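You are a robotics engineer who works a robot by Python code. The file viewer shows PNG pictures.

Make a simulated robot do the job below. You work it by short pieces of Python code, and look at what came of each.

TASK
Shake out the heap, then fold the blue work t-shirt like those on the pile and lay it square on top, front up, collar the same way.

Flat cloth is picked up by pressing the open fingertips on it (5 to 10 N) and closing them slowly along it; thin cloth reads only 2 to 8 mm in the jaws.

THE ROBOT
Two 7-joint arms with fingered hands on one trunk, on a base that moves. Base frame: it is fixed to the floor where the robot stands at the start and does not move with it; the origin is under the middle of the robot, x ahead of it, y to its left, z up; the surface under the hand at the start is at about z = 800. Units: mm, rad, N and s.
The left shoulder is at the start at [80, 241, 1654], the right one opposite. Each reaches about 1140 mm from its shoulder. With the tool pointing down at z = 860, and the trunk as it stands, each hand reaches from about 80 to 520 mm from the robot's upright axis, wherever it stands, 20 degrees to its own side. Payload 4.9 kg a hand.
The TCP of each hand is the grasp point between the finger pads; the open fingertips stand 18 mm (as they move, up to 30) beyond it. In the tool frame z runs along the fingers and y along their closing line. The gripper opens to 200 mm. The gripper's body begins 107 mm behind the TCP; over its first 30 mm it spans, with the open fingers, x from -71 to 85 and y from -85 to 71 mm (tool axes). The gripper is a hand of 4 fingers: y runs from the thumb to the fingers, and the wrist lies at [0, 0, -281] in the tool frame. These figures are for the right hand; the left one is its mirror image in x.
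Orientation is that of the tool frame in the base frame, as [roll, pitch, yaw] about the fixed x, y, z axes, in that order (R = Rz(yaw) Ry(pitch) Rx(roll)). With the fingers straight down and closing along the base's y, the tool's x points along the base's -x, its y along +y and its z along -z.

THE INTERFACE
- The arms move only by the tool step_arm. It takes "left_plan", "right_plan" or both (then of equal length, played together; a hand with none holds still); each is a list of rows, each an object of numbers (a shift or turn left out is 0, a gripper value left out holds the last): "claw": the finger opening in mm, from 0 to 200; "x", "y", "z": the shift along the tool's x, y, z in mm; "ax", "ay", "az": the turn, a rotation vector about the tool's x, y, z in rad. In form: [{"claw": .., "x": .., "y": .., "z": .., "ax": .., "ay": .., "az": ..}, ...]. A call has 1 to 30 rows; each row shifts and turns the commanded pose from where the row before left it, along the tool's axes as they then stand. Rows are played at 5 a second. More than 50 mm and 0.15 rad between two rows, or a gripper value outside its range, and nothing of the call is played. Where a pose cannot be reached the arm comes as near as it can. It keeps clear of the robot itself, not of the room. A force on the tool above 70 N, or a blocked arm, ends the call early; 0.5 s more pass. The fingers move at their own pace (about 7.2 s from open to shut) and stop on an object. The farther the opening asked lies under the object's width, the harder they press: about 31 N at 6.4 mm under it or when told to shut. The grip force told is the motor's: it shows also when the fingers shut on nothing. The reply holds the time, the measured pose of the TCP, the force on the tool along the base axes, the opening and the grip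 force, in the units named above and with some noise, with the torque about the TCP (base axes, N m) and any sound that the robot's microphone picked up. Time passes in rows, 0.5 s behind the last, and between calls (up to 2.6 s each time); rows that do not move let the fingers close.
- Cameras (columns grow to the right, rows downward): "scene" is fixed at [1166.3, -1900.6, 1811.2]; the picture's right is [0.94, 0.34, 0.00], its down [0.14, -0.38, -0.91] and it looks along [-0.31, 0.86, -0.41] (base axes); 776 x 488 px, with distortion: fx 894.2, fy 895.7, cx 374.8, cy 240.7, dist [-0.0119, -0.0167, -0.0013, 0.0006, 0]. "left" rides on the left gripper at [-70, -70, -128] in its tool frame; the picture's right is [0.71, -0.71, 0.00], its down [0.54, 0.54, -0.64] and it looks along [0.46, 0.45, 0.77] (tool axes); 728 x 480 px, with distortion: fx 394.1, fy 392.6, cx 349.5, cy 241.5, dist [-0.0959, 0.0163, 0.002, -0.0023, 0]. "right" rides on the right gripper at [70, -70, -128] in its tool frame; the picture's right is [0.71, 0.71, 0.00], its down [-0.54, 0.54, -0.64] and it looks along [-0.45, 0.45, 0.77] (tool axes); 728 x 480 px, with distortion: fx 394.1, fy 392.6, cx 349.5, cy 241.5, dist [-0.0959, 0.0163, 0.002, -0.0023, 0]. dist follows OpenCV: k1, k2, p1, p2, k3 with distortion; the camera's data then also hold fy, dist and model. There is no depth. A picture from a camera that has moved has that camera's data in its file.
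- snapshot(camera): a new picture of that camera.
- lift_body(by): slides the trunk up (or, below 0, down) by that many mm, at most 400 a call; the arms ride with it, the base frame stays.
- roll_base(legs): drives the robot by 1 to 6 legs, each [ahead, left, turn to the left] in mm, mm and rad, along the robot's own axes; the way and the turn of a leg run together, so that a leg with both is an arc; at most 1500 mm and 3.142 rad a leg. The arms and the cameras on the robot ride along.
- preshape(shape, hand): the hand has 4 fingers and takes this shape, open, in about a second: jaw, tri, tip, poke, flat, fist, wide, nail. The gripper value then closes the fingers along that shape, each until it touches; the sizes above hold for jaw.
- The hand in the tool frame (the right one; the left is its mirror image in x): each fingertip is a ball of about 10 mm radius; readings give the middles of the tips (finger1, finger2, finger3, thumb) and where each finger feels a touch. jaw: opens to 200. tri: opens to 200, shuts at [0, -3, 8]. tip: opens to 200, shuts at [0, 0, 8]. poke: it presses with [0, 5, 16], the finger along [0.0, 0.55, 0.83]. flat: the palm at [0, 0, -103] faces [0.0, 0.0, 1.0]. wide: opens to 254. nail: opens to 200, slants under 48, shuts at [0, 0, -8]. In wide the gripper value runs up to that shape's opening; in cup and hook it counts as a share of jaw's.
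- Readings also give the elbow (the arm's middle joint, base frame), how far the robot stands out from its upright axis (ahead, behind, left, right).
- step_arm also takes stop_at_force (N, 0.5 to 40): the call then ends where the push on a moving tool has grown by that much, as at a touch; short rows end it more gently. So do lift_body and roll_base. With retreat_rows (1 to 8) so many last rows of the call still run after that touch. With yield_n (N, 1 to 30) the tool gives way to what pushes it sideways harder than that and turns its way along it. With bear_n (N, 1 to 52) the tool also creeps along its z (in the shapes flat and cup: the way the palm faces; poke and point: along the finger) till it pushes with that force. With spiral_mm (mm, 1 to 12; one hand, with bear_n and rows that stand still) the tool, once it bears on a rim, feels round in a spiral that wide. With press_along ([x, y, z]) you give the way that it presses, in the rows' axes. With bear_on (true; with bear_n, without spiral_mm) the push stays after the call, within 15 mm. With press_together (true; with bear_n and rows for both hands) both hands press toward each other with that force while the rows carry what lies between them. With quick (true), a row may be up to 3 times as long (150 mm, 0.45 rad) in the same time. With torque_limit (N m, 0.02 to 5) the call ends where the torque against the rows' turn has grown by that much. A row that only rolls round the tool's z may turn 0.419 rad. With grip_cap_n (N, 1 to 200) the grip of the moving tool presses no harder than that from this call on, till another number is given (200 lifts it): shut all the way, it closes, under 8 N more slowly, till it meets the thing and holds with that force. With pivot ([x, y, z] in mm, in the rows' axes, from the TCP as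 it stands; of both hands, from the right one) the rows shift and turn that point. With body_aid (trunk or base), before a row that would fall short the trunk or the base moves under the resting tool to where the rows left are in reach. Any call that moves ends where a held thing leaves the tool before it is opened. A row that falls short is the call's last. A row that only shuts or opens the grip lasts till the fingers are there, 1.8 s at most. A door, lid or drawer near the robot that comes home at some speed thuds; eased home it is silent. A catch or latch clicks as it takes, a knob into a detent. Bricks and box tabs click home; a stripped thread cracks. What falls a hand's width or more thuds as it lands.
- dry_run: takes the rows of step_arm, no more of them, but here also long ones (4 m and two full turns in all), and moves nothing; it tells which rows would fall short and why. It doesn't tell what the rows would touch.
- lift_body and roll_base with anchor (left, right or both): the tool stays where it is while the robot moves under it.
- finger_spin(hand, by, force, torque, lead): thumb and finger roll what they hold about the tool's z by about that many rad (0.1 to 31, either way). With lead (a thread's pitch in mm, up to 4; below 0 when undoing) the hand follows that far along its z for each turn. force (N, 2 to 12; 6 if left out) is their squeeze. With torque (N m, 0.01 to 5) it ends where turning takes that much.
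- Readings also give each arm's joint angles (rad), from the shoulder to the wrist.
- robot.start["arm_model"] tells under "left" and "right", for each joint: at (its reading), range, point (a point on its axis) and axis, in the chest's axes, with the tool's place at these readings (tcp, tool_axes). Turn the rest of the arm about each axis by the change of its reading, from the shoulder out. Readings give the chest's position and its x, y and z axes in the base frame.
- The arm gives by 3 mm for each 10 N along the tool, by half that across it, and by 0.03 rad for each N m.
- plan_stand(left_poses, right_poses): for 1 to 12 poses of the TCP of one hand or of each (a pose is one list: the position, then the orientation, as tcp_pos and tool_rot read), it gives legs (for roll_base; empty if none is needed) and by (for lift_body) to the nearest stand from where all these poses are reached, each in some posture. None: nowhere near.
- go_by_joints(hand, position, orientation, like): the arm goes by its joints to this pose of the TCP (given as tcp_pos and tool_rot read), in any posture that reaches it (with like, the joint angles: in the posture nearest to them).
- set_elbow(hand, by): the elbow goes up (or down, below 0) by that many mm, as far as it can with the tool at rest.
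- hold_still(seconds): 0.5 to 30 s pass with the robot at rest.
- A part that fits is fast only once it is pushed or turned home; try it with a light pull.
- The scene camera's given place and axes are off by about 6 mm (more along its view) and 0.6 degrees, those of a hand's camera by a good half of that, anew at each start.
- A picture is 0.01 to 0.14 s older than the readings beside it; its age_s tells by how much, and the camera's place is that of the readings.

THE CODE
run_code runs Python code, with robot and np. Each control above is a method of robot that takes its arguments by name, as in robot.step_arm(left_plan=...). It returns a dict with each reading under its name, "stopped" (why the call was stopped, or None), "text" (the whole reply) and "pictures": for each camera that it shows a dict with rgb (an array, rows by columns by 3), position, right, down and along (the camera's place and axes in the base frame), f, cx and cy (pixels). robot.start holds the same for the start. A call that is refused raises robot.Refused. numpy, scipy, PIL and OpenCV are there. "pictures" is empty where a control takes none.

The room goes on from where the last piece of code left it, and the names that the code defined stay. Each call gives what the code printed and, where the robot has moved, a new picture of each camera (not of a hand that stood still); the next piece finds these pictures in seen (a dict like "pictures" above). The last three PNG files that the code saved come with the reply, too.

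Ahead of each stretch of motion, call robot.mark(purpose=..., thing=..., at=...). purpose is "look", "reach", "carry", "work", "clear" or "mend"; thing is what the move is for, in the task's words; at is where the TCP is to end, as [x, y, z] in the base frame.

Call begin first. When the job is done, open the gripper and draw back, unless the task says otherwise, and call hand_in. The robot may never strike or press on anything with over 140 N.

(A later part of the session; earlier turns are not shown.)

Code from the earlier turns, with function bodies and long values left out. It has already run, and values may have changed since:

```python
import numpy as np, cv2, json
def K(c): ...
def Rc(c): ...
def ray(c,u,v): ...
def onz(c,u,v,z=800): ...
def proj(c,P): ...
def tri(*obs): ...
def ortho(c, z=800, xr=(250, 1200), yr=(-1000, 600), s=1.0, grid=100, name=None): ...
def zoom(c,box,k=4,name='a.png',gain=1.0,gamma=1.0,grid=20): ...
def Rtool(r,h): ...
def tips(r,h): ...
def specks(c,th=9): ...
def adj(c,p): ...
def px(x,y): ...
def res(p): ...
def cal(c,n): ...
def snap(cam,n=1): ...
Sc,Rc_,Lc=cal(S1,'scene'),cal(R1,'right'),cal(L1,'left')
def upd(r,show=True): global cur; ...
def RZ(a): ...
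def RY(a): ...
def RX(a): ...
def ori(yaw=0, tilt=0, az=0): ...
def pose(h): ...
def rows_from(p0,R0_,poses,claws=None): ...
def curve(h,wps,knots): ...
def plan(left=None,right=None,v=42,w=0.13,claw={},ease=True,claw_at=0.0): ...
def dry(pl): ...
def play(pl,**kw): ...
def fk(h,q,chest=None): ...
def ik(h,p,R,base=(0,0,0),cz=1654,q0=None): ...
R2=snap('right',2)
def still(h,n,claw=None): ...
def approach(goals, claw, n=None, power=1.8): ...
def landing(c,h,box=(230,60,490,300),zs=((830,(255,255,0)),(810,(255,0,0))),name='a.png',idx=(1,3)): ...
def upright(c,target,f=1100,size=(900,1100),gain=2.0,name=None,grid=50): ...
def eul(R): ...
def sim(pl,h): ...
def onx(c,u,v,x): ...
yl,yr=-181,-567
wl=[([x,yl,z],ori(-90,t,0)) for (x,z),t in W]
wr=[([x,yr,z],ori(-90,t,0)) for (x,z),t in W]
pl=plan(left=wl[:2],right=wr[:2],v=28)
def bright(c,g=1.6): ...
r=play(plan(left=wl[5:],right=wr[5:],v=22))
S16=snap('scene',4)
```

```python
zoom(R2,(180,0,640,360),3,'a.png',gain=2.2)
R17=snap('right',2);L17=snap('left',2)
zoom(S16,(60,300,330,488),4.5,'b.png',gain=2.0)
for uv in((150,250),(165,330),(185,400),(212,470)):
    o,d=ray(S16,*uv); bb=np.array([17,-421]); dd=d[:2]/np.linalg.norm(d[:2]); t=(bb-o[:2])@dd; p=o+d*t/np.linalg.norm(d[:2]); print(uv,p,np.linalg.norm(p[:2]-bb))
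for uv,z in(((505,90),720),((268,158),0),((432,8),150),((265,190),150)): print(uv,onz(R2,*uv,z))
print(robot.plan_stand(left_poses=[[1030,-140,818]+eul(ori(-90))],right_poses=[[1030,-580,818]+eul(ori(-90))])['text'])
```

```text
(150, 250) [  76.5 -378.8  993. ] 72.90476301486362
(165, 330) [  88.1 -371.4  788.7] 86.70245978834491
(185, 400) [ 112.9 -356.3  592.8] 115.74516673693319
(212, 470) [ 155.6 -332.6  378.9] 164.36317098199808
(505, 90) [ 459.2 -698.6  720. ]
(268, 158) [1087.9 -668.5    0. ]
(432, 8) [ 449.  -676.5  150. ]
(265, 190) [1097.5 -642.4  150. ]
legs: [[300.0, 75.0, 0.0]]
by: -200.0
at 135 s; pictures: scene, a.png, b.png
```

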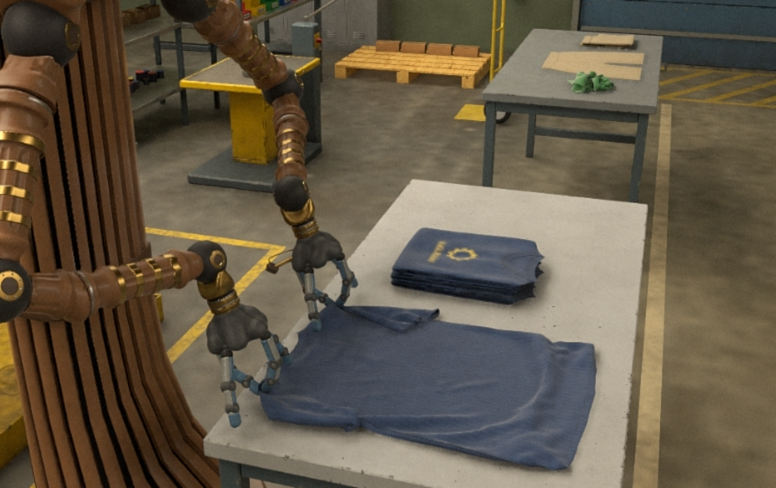

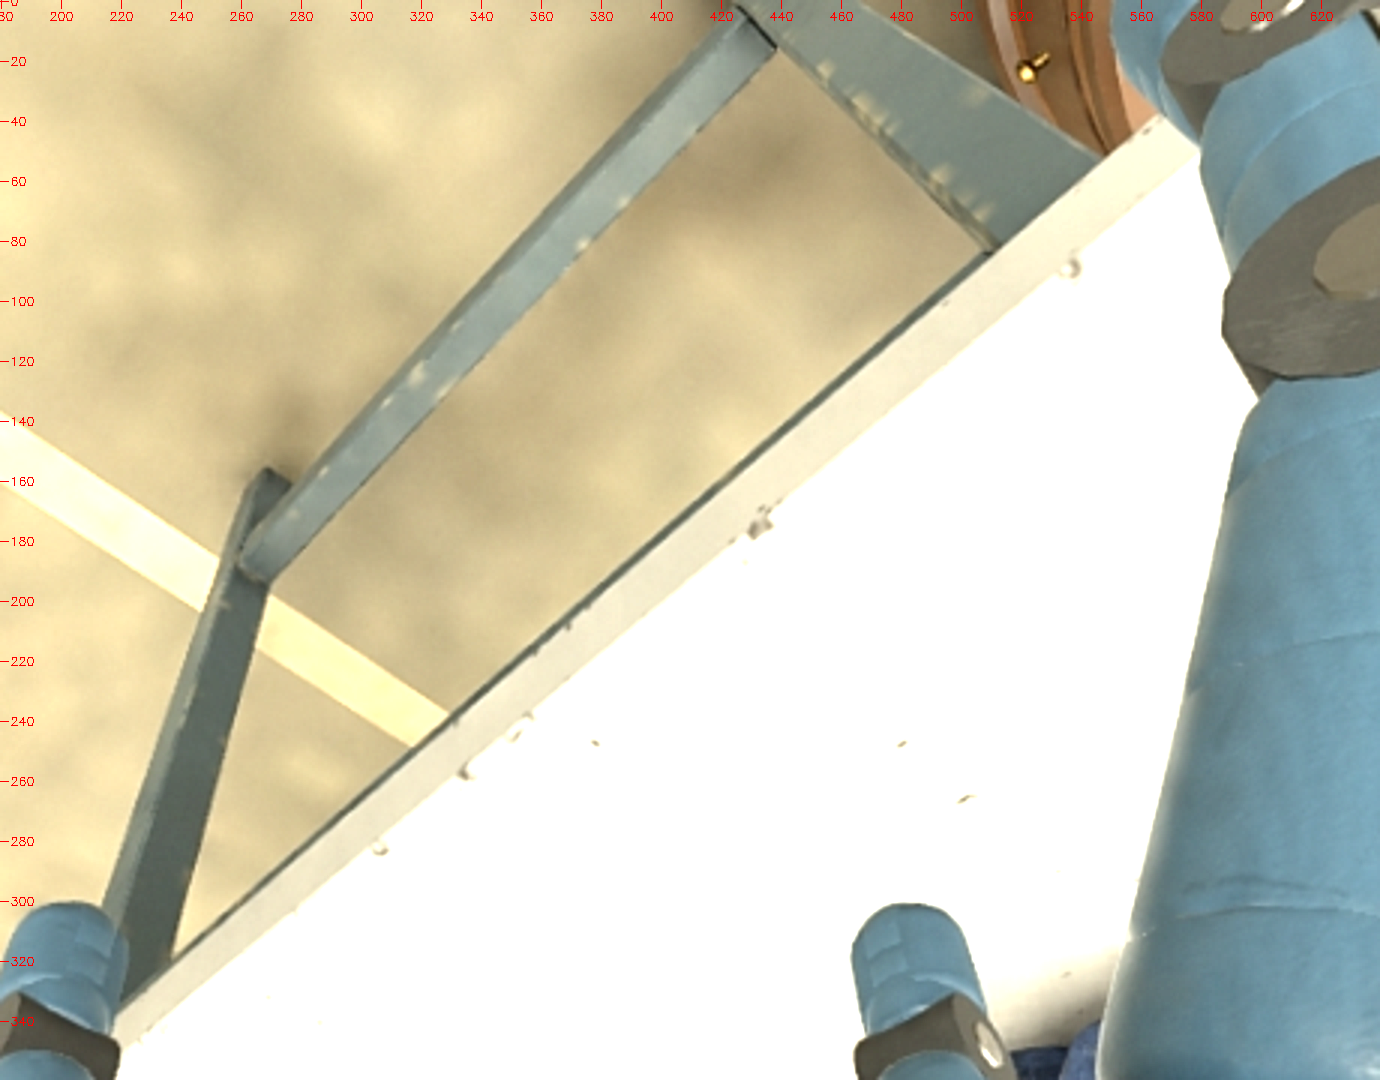

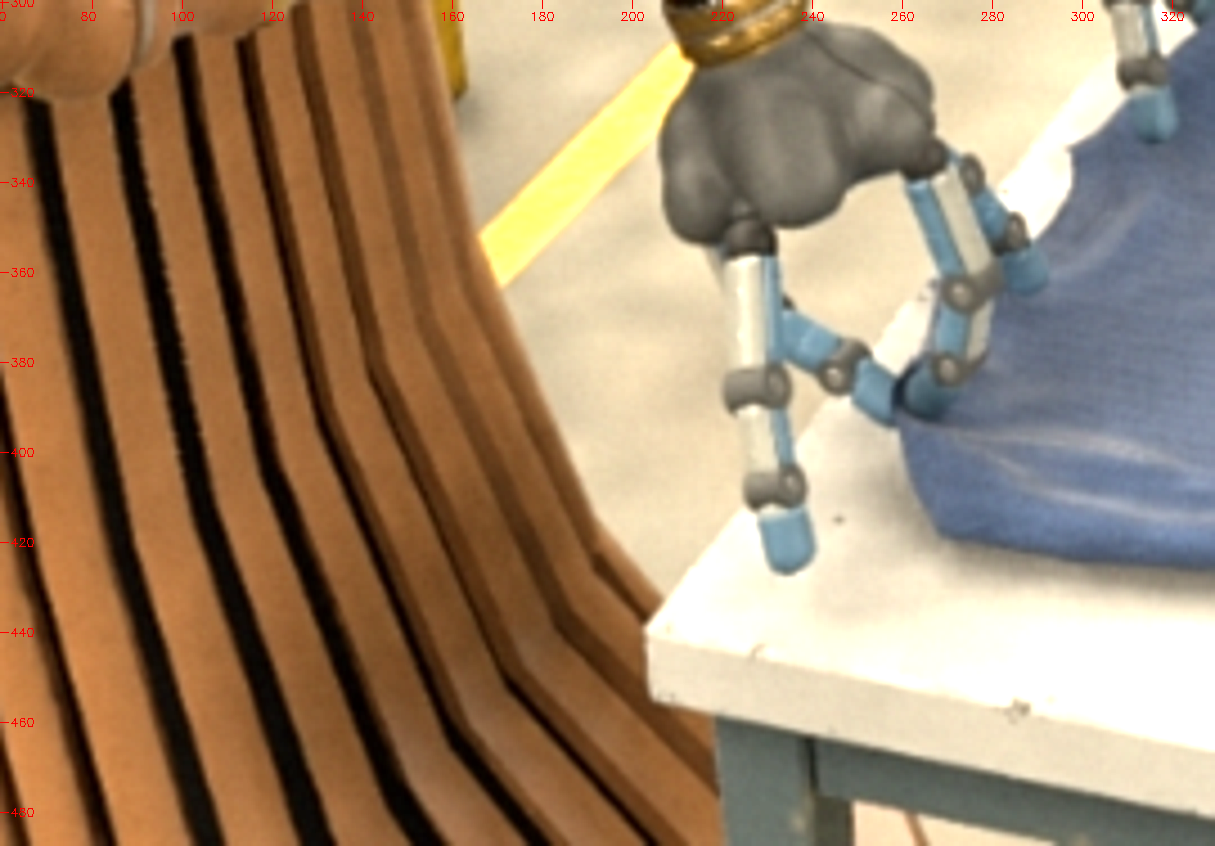

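```python
W=[((500,930),32),((760,1260),55),((1020,1480),72),((1185,1470),82),((1192,1340),84)]
wl=[([x,yl,z],ori(-90,t,0)) for (x,z),t in W]; wr=[([x,yr,z],ori(-90,t,0)) for (x,z),t in W]
pl=plan(left=wl[:4],right=wr[:4],v=40); d=dry(pl)
pl2={h+'_plan':rows_from(*pose(h),WW) for h,WW in(('left',wl),('right',wr))}; d2=dry(pl2)
if 'every row is in reach' in d['text'] and 'every row is in reach' in d2['text']:
    robot.mark(purpose="mend",thing="blue work t-shirt (front hem folded under)",at=[1192,yr,1340])
    r=play(pl)
```

```text
28 rows: every row is in reach
left fingertips at the last pose, as now bent (base frame): [[1189.0, -296.0, 1472.0], [1188.0, -180.0, 1480.0], [1189.0, -65.0, 1471.0], [1186.0, -180.0, 1462.0]]
right fingertips at the last pose, as now bent (base frame): [[1193.0, -454.0, 1468.0], [1189.0, -571.0, 1477.0], [1192.0, -686.0, 1467.0], [1188.0, -570.0, 1458.0]]
5 rows: every row is in reach
left fingertips at the last pose, as now bent (base frame): [[1196.0, -296.0, 1342.0], [1195.0, -180.0, 1350.0], [1197.0, -65.0, 1342.0], [1194.0, -180.0, 1332.0]]
right fingertips at the last pose, as now bent (base frame): [[1199.0, -454.0, 1338.0], [1196.0, -570.0, 1347.0], [1198.0, -686.0, 1338.0], [1195.0, -570.0, 1328.0]]
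t 140.8 stopped: None base [17.1, -421.4, -0.002] chest z 1524.1
  left [1182.8, -180.1, 1472.6] [1.71, 0.007, 1.567] F [3.0, 0.0, -0.9] open 14.0 grip 30.8 q [0.456, 1.405, -1.26, 0.995, 0.222, -0.567, 1.035]
  right [1186.5, -570.1, 1468.5] [1.714, -0.002, 1.567] F [0.1, 1.0, 1.3] open 20.0 grip 30.9 q [0.278, 1.346, -1.103, 0.929, 0.086, -0.648, 0.993]
at 141 s; pictures: scene, right, left
```

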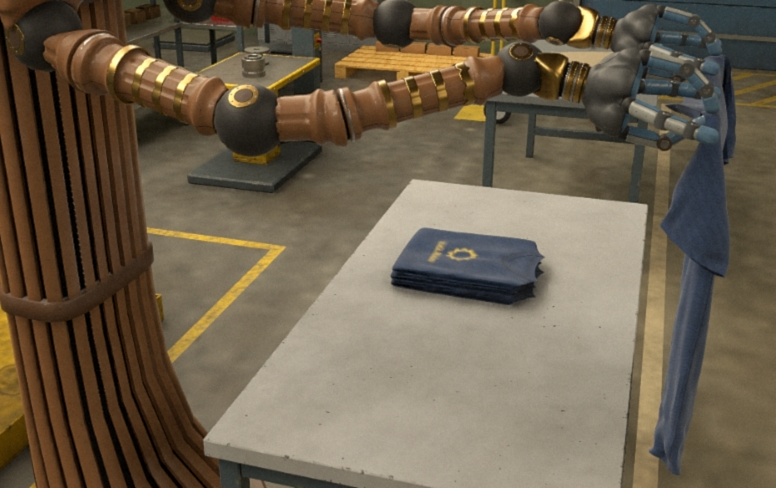

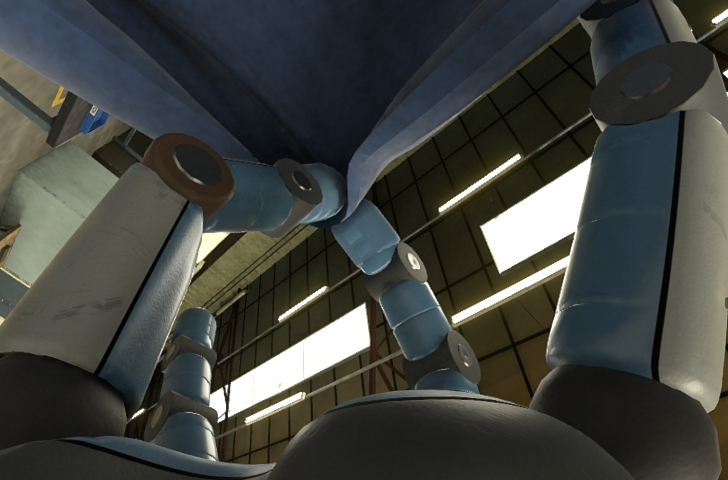

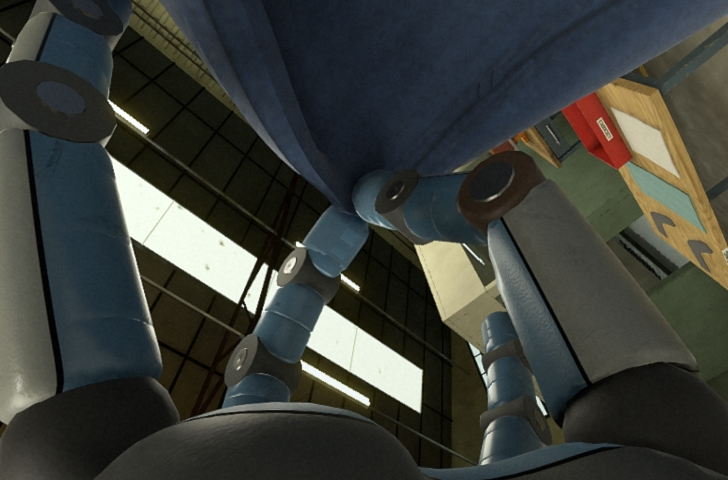

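```python
robot.mark(purpose="carry",thing="blue work t-shirt (lay it flat, face down)",at=[437,yr,829])
W=[((1190,1345),84),((1120,1285),78),((900,1090),58),((690,905),38),((590,850),30),((437,829),22)]
wl=[([x,yl,z],ori(-90,t,0)) for (x,z),t in W]; wr=[([x,yr-1,z],ori(-90,t,0)) for (x,z),t in W]
pl=plan(left=wl,right=wr,v=38); d=dry(pl)
if 'every row is in reach' in d['text']:
    r=play(pl)
    S18=snap('scene',4)
    ortho(bright(S18,1.8),z=806,xr=(330,1170),yr=(-780,60),s=1.3,name='a.png')
    zoom(S18,(255,265,610,488),4,'b.png',gain=2.2)
```

```text
30 rows: every row is in reach
left fingertips at the last pose, as now bent (base frame): [[442.0, -296.0, 821.0], [448.0, -180.0, 826.0], [441.0, -65.0, 822.0], [432.0, -180.0, 819.0]]
right fingertips at the last pose, as now bent (base frame): [[440.0, -453.0, 822.0], [446.0, -569.0, 829.0], [440.0, -685.0, 822.0], [430.0, -569.0, 821.0]]
t 148.3 stopped: None base [17.1, -421.4, -0.002] chest z 1523.4
  left [438.5, -180.4, 827.3] [2.752, -0.003, 1.576] F [5.1, 0.3, -0.5] open 14.0 grip 31.1 q [1.583, 0.902, -2.553, 2.122, 0.093, -1.166, 1.176]
  right [438.1, -568.8, 826.8] [2.752, 0.002, 1.571] F [2.0, 0.1, 0.8] open 20.0 grip 30.6 q [1.513, 0.716, -2.543, 2.094, 0.017, -1.316, 1.176]
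at 148 s; pictures: scene, right, left, a.png, b.png
```

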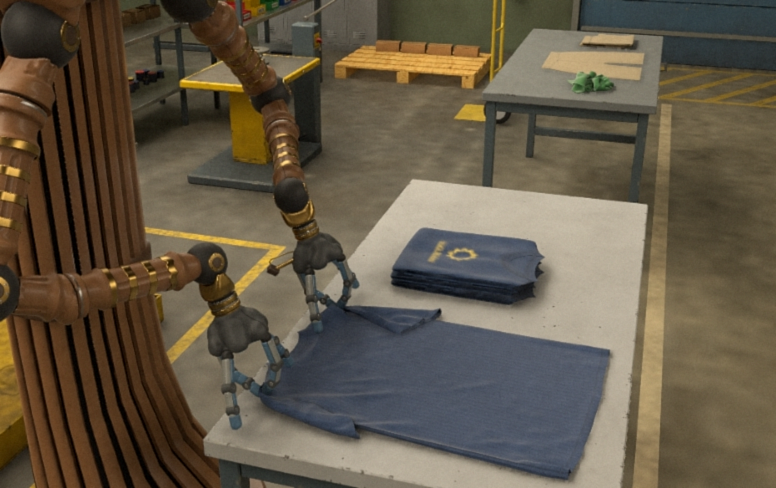

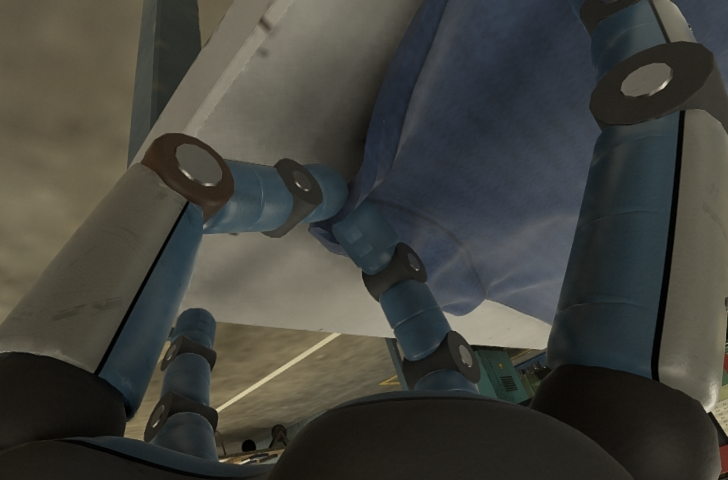

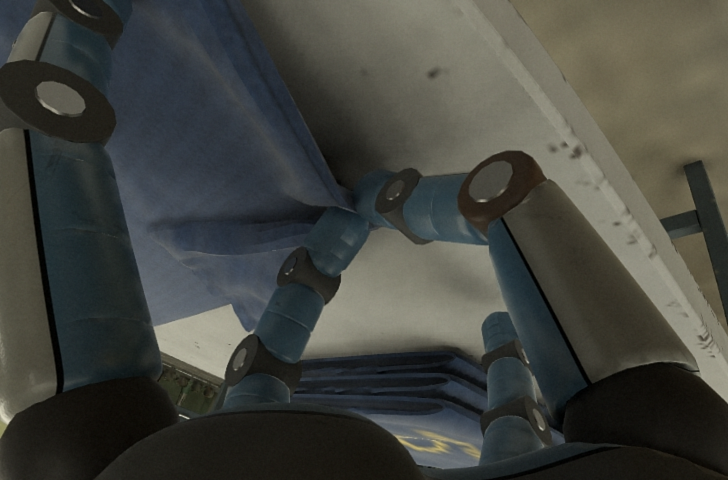

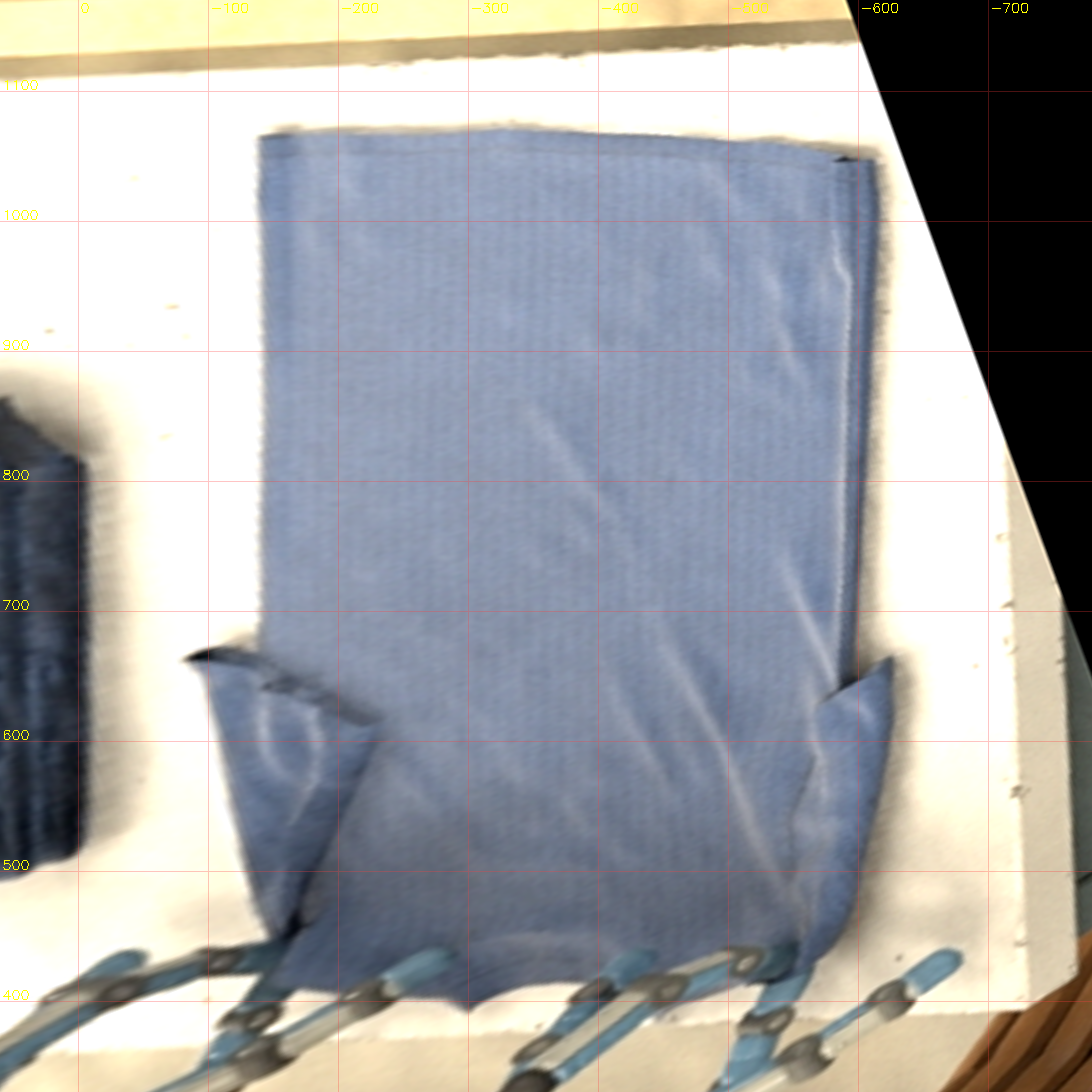

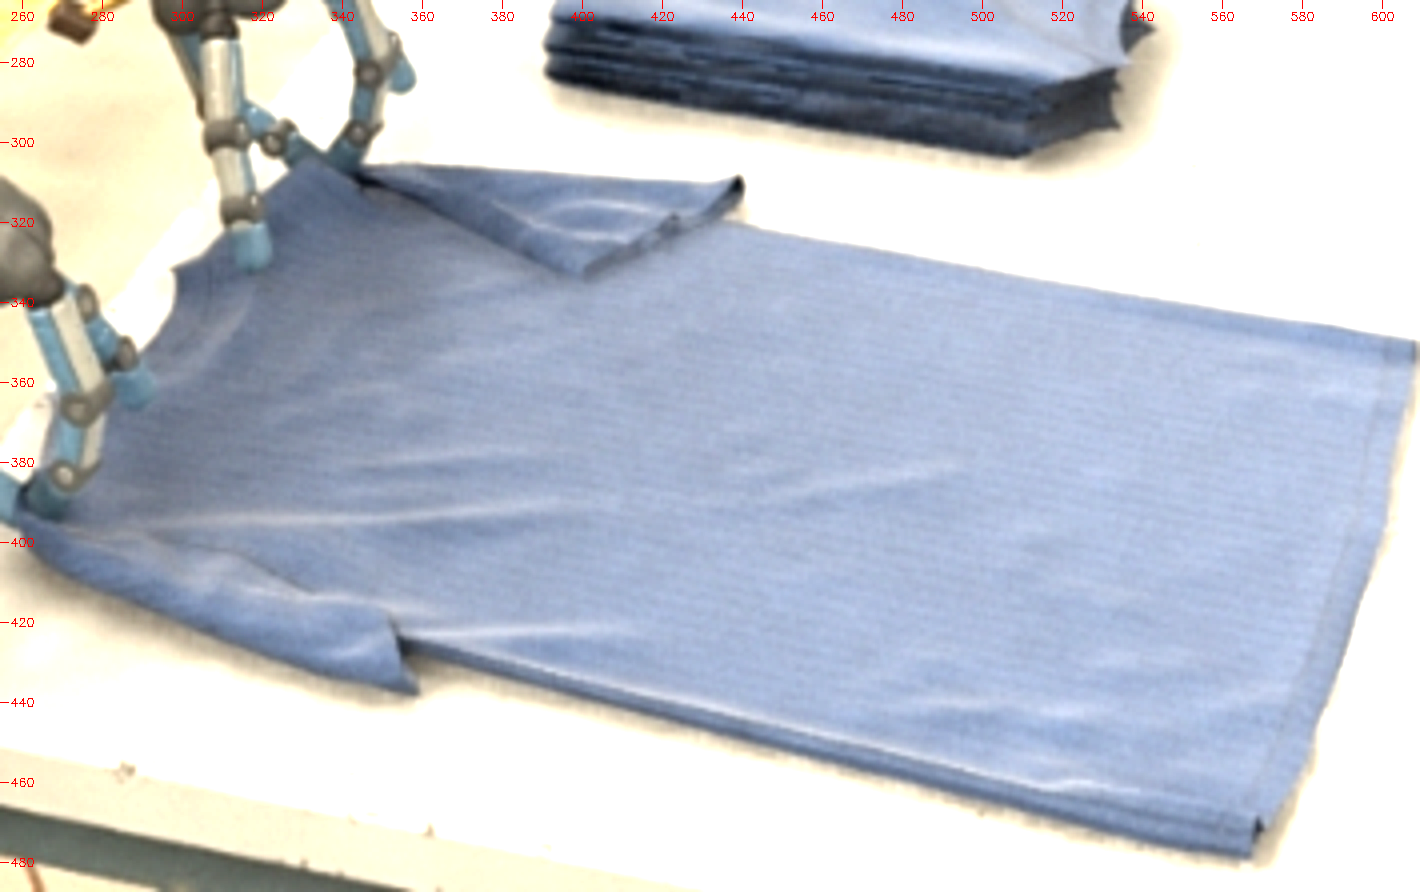

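```python
def segd(a,b,c,d):
    t=np.linspace(0,1,15)[:,None]; A=a+(b-a)*t; B=c+(d-c)*t
    return np.linalg.norm(A[:,None]-B[None],axis=2).min()
QL=[0.9,1.2,-1.5,1.6,0.4,-1.4,0.8]; QR=[0.9,1.0,-1.5,1.8,0.4,-1.5,0.8]
def check(base,cz,pairs,ql=QL,qr=QR):
    for (pl_,Rl),(pr_,Rr) in pairs:
        el,ql,a=ik('left',pl_,Rl,base,cz,ql); er,qr,c=ik('right',pr_,Rr,base,cz,qr)
        A=[a[1],a[3],a[5],np.array(pl_,float)];C=[c[1],c[3],c[5],np.array(pr_,float)]
        dm=min(segd(A[i],A[i+1],C[j],C[j+1]) for i in range(3) for j in range(3))
        print(' L',round(el),np.round(ql,1).tolist(),'R',round(er),np.round(qr,1).tolist(),'gap',round(dm),'elb',a[3],c[3])
for yawL,yawR in((-180,0),):
  print('+y side'); check((150,-290,-0.22),1320,[(([1025,y,z],ori(yawL,t,90)),([510,y,z],ori(yawR,t,90))) for y,z,t in((-160,818,0),(-240,900,10),(-330,830,25))])
  print('-y side'); check((150,-290,-0.80),1320,[(([1020,y,z],ori(yawL,t,-90)),([510,y,z],ori(yawR,t,-90))) for y,z,t in((-590,818,0),(-510,900,10),(-420,830,25))])
  print('hem'); check((150,-370,0),1270,[(([x,-265,z],ori(-90,0,0)),([x,-485,z],ori(-90,0,0))) for x,z in((1040,818),(900,1000),(700,1050),(600,980))])
ortho(bright(Sc,1.7),z=855,xr=(460,920),yr=(-80,340),s=2.2,grid=50,name='a.png')
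ortho(bright(Lc,1.7),z=855,xr=(460,920),yr=(-80,340),s=2.2,grid=50,name='b.png');
```

```text
+y side
 L 0 [0.6, 1.1, -1.4, 1.1, 1.1, -1.5, -0.9] R 0 [-0.0, 1.0, -1.7, 1.9, 1.0, -1.7, 0.2] gap 199 elb [ 671.8   53.2 1141.8] [ 539.9 -572.2 1062.9]
 L 0 [0.4, 1.3, -1.4, 1.0, 1.1, -1.7, -0.8] R 0 [0.3, 1.0, -1.6, 2.3, 1.0, -1.7, 0.1] gap 256 elb [ 707.6  -22.4 1195.9] [ 516.  -689.9 1071. ]
 L 3 [-0.2, 1.3, -1.5, 0.2, 1.0, -1.6, -1.0] R 0 [0.8, 1.0, -2.0, 2.3, 1.0, -1.3, -0.2] gap 264 elb [ 664.7 -266.4 1198. ] [ 384.4 -843.4 1063.4]
-y side
 L 0 [0.7, 1.1, -1.3, 1.0, 1.1, -1.5, -0.5] R 0 [0.4, 1.1, -1.8, 2.0, 1.1, -1.6, -0.7] gap 399 elb [ 781.2 -253.1 1138.3] [ 209.2 -874.8 1121.6]
 L 0 [1.0, 1.1, -1.3, 1.4, 1.1, -1.6, -0.5] R 0 [0.1, 1.2, -1.7, 2.1, 1.1, -1.8, -0.4] gap 311 elb [ 779.9 -126.5 1127.4] [ 312.2 -825.6 1160.7]
 L 0 [1.3, 0.9, -1.3, 1.5, 1.2, -1.4, -0.8] R 0 [-0.2, 1.1, -1.8, 1.9, 1.0, -1.9, -0.2] gap 220 elb [ 704.4  -34.8 1047.2] [ 394.7 -697.2 1130.7]
hem
 L 0 [0.1, 1.2, -1.1, 0.7, 1.0, -1.5, 0.5] R 0 [0.1, 1.2, -1.1, 0.7, 1.0, -1.6, 0.4] gap 220 elb [ 655.3 -113.6 1132.2] [ 653.4 -632.4 1128.8]
 L 0 [0.4, 1.2, -1.1, 1.5, 1.2, -2.0, 0.9] R 0 [0.4, 1.2, -1.1, 1.5, 1.2, -2.0, 0.9] gap 220 elb [ 631.1   14.3 1133. ] [ 628.  -761.1 1132.9]
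 L 0 [0.7, 1.3, -1.2, 2.1, 1.5, -2.0, 1.4] R 0 [0.7, 1.3, -1.2, 2.1, 1.5, -2.0, 1.4] gap 220 elb [ 599.   103.8 1169.8] [ 593.  -852.  1169.8]
 L 0 [0.7, 1.2, -1.4, 2.4, 1.4, -2.0, 1.6] R 0 [0.8, 1.2, -1.4, 2.4, 1.4, -2.0, 1.6] gap 220 elb [ 566.3  120.7 1111.5] [ 558.3 -869.7 1111.4]
at 148 s; pictures: a.png, b.png
```

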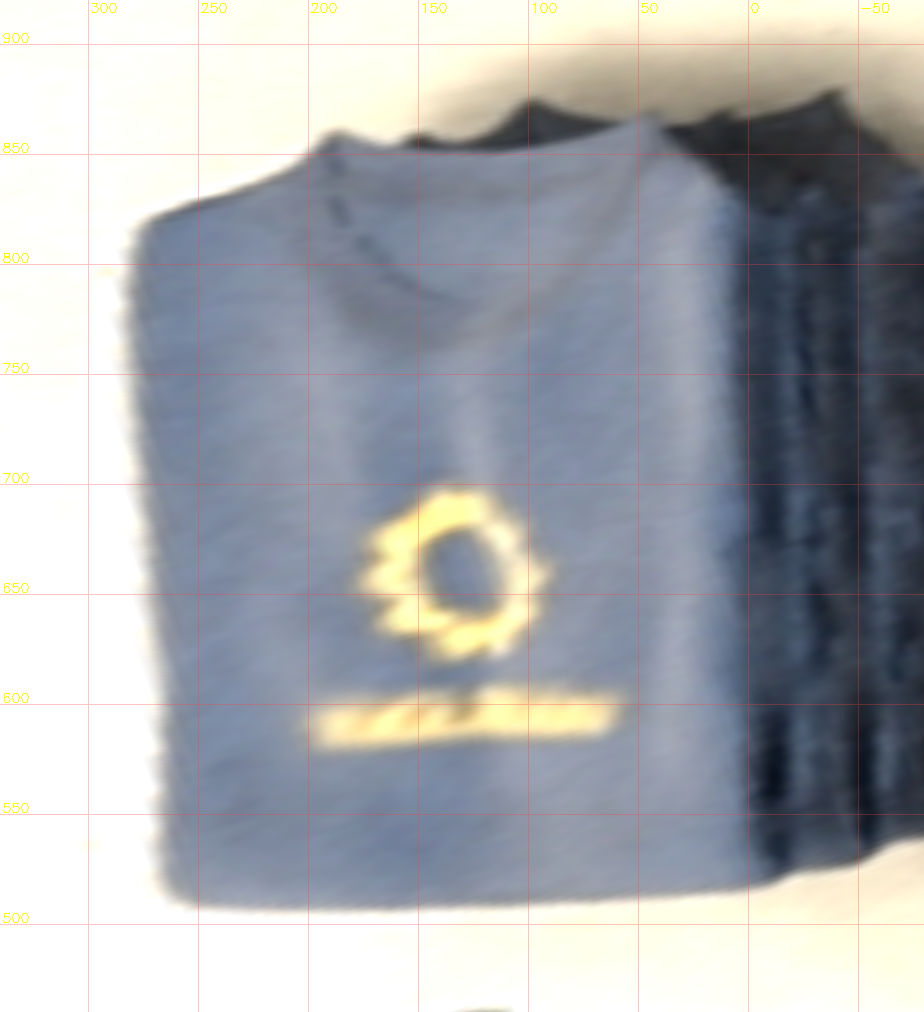

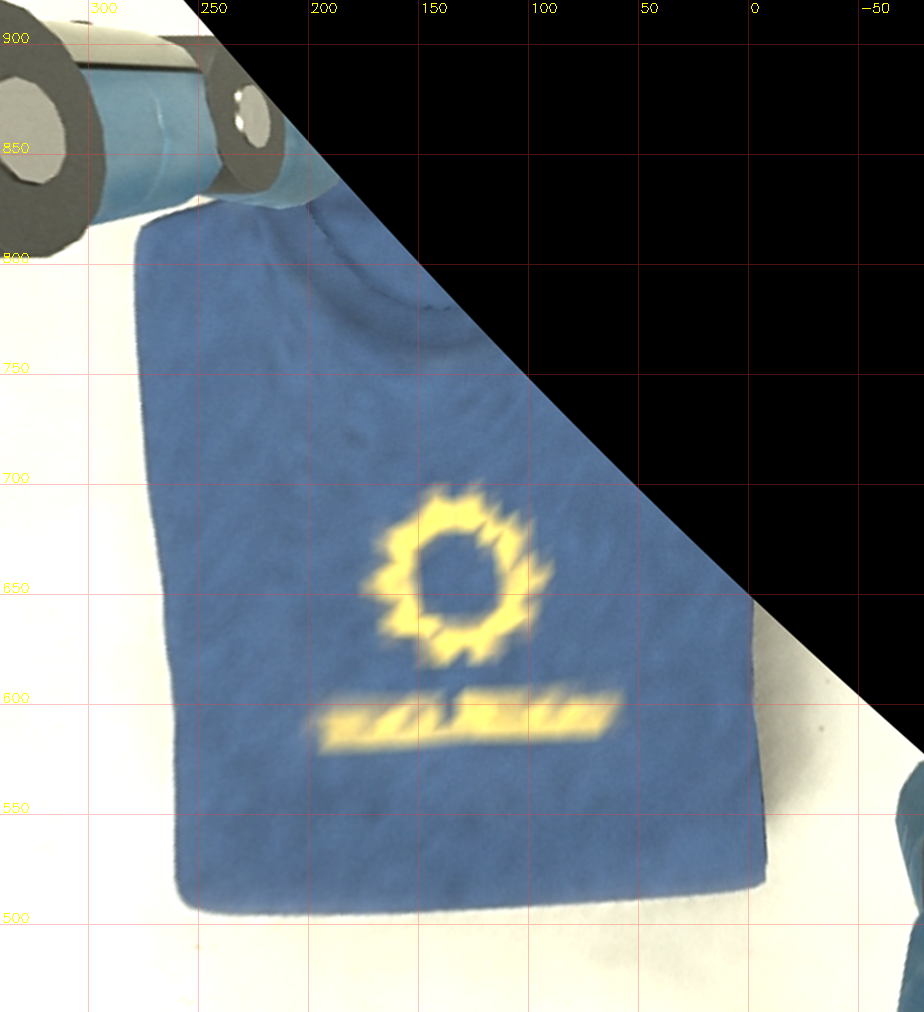

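```python
robot.mark(purpose="clear",thing="blue work t-shirt (let go of the shoulders)",at=[425,-568,870])
pl={}
for h in('left','right'):
    p,R=pose(h); pl[h+'_plan']=rows_from(p,R,[(p+[0,0,-2],R),(p+[0,0,-2],R),(p+[-3,0,2],R),(p+[-9,0,10],R),(p+[-15,0,25],R),(p+[-18,0,45],R)],[26]*6)
r=play(pl)
```

```text
t 149.7 stopped: None base [17.1, -421.4, -0.002] chest z 1523.7
  left [428.2, -180.3, 846.0] [2.754, -0.002, 1.574] F [3.3, -0.5, -1.4] open 24.8 grip 0.1 q [1.585, 0.934, -2.564, 2.182, 0.094, -1.197, 1.199]
  right [423.4, -569.4, 852.4] [2.752, 0.002, 1.571] F [-1.6, 1.0, -1.6] open 25.8 grip 0.1 q [1.461, 0.773, -2.55, 2.175, 0.03, -1.368, 1.251]
  > left hand out of reach, approached as far as the arm can: row 5 (row 5: joint 3 at its end (1 is at the shoulder); short by 8.0 mm and 0.0 rad)
at 150 s; pictures: scene, right, left
```

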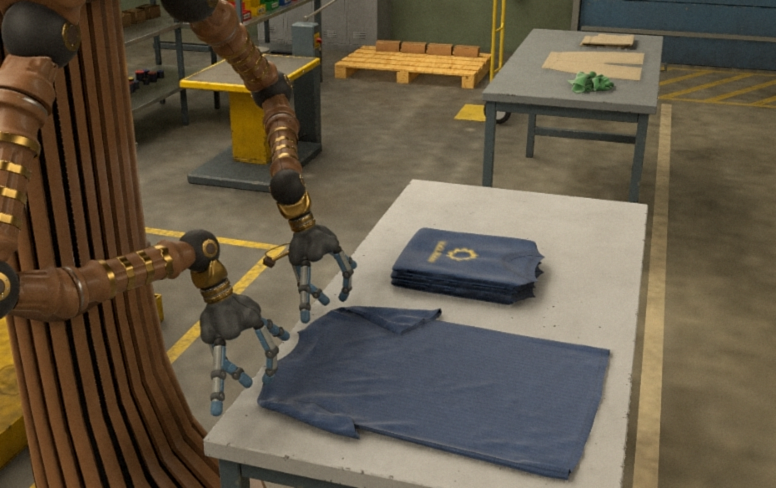

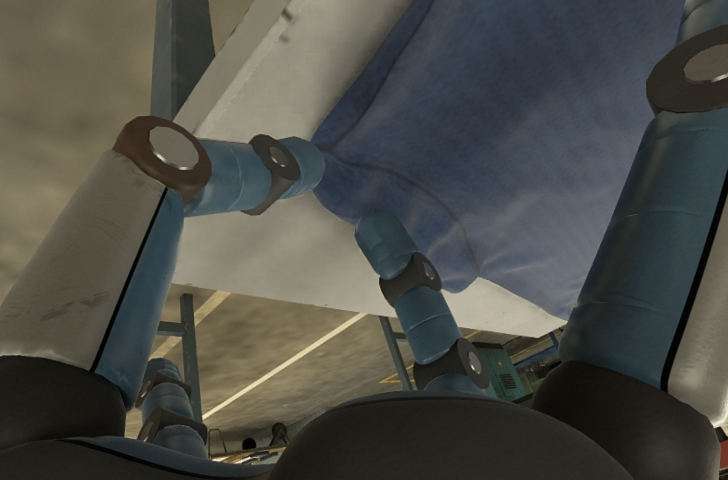

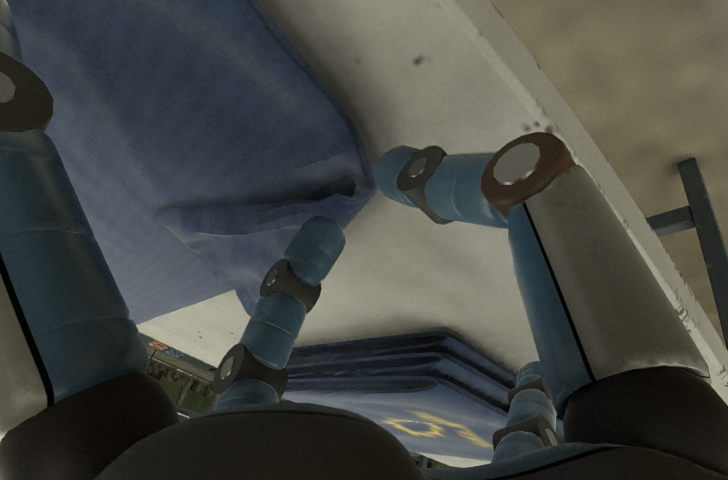

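```python
wl=[([500,-175,990],ori(-110,12,0)),([745,-130,1140],ori(-167,0,0))]
wr=[([460,-545,990],ori(-65,12,0)),([450,-390,1150],ori(12,0,0))]
pl=plan(left=wl,right=wr,claw={'left':44,'right':44},v=40); d=dry(pl)
if 'every row is in reach' in d['text']:
    robot.mark(purpose="reach",thing="blue work t-shirt (left side: sleeve and hem corner)",at=[1025,-160,820])
    r=play(pl)
```

```text
17 rows: every row is in reach
left fingertips at the last pose, as now bent (base frame): [[603.0, -164.0, 1153.0], [751.0, -153.0, 1132.0], [888.0, -98.0, 1154.0], [740.0, -108.0, 1132.0]]
right fingertips at the last pose, as now bent (base frame): [[308.0, -420.0, 1164.0], [446.0, -367.0, 1141.0], [594.0, -360.0, 1163.0], [456.0, -412.0, 1142.0]]
t 154.2 stopped: None base [17.1, -421.4, -0.002] chest z 1523.0
  left [745.3, -130.6, 1139.9] [-3.142, 0.0, 0.23] F [0.5, 0.0, 0.5] open 42.5 grip 0.1 q [0.86, 1.489, -1.705, 1.639, 1.475, -1.44, -0.546]
  right [450.9, -390.2, 1150.3] [3.138, -0.003, -2.93] F [1.6, 0.9, 0.5] open 43.2 grip 0.0 q [0.426, 1.274, -1.639, 2.246, 1.295, -1.7, 0.026]
at 154 s; pictures: scene, right, left
```

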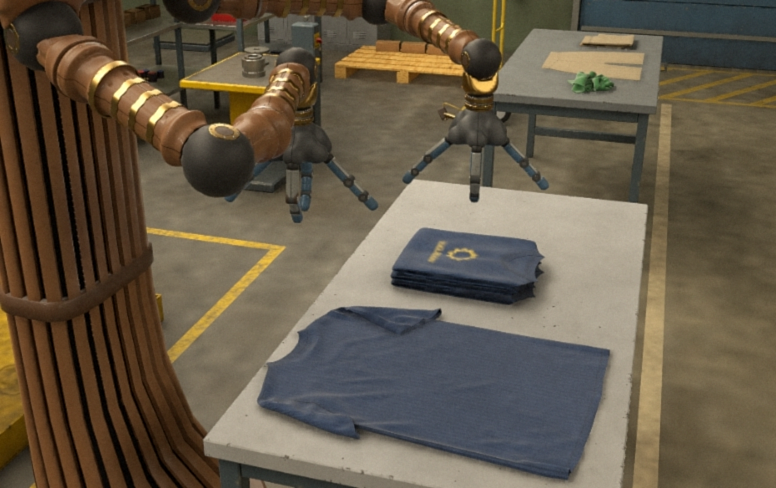

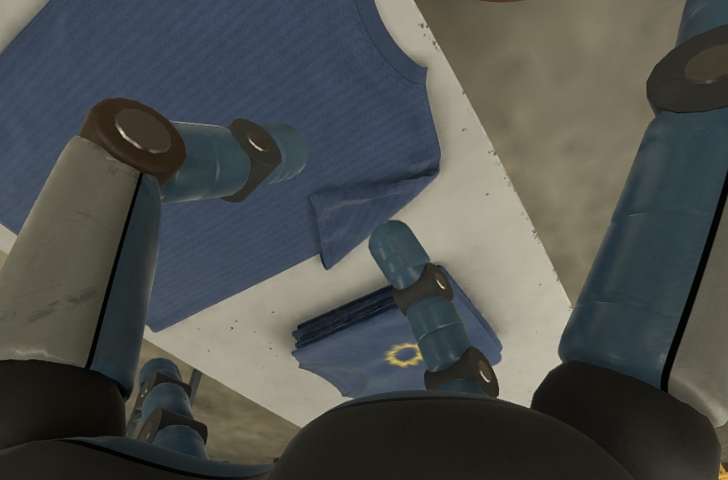

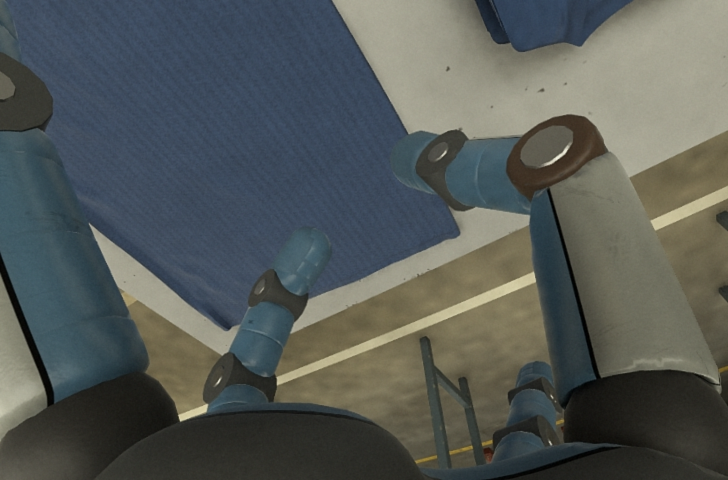

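```python
S19=snap('scene',4);R19=snap('right',3);L19=snap('left',3)
ortho(bright(S19,1.8),z=805,xr=(340,1140),yr=(-740,20),s=1.4,grid=50,name='a.png')
ortho(bright(R19,1.9),z=805,xr=(340,800),yr=(-560,20),s=2.2,grid=50,name='b.png')
ortho(bright(L19,1.8),z=805,xr=(700,1160),yr=(-680,120),s=1.6,grid=50,name='c.png');
```

```text
at 154 s; pictures: a.png, b.png, c.png
```

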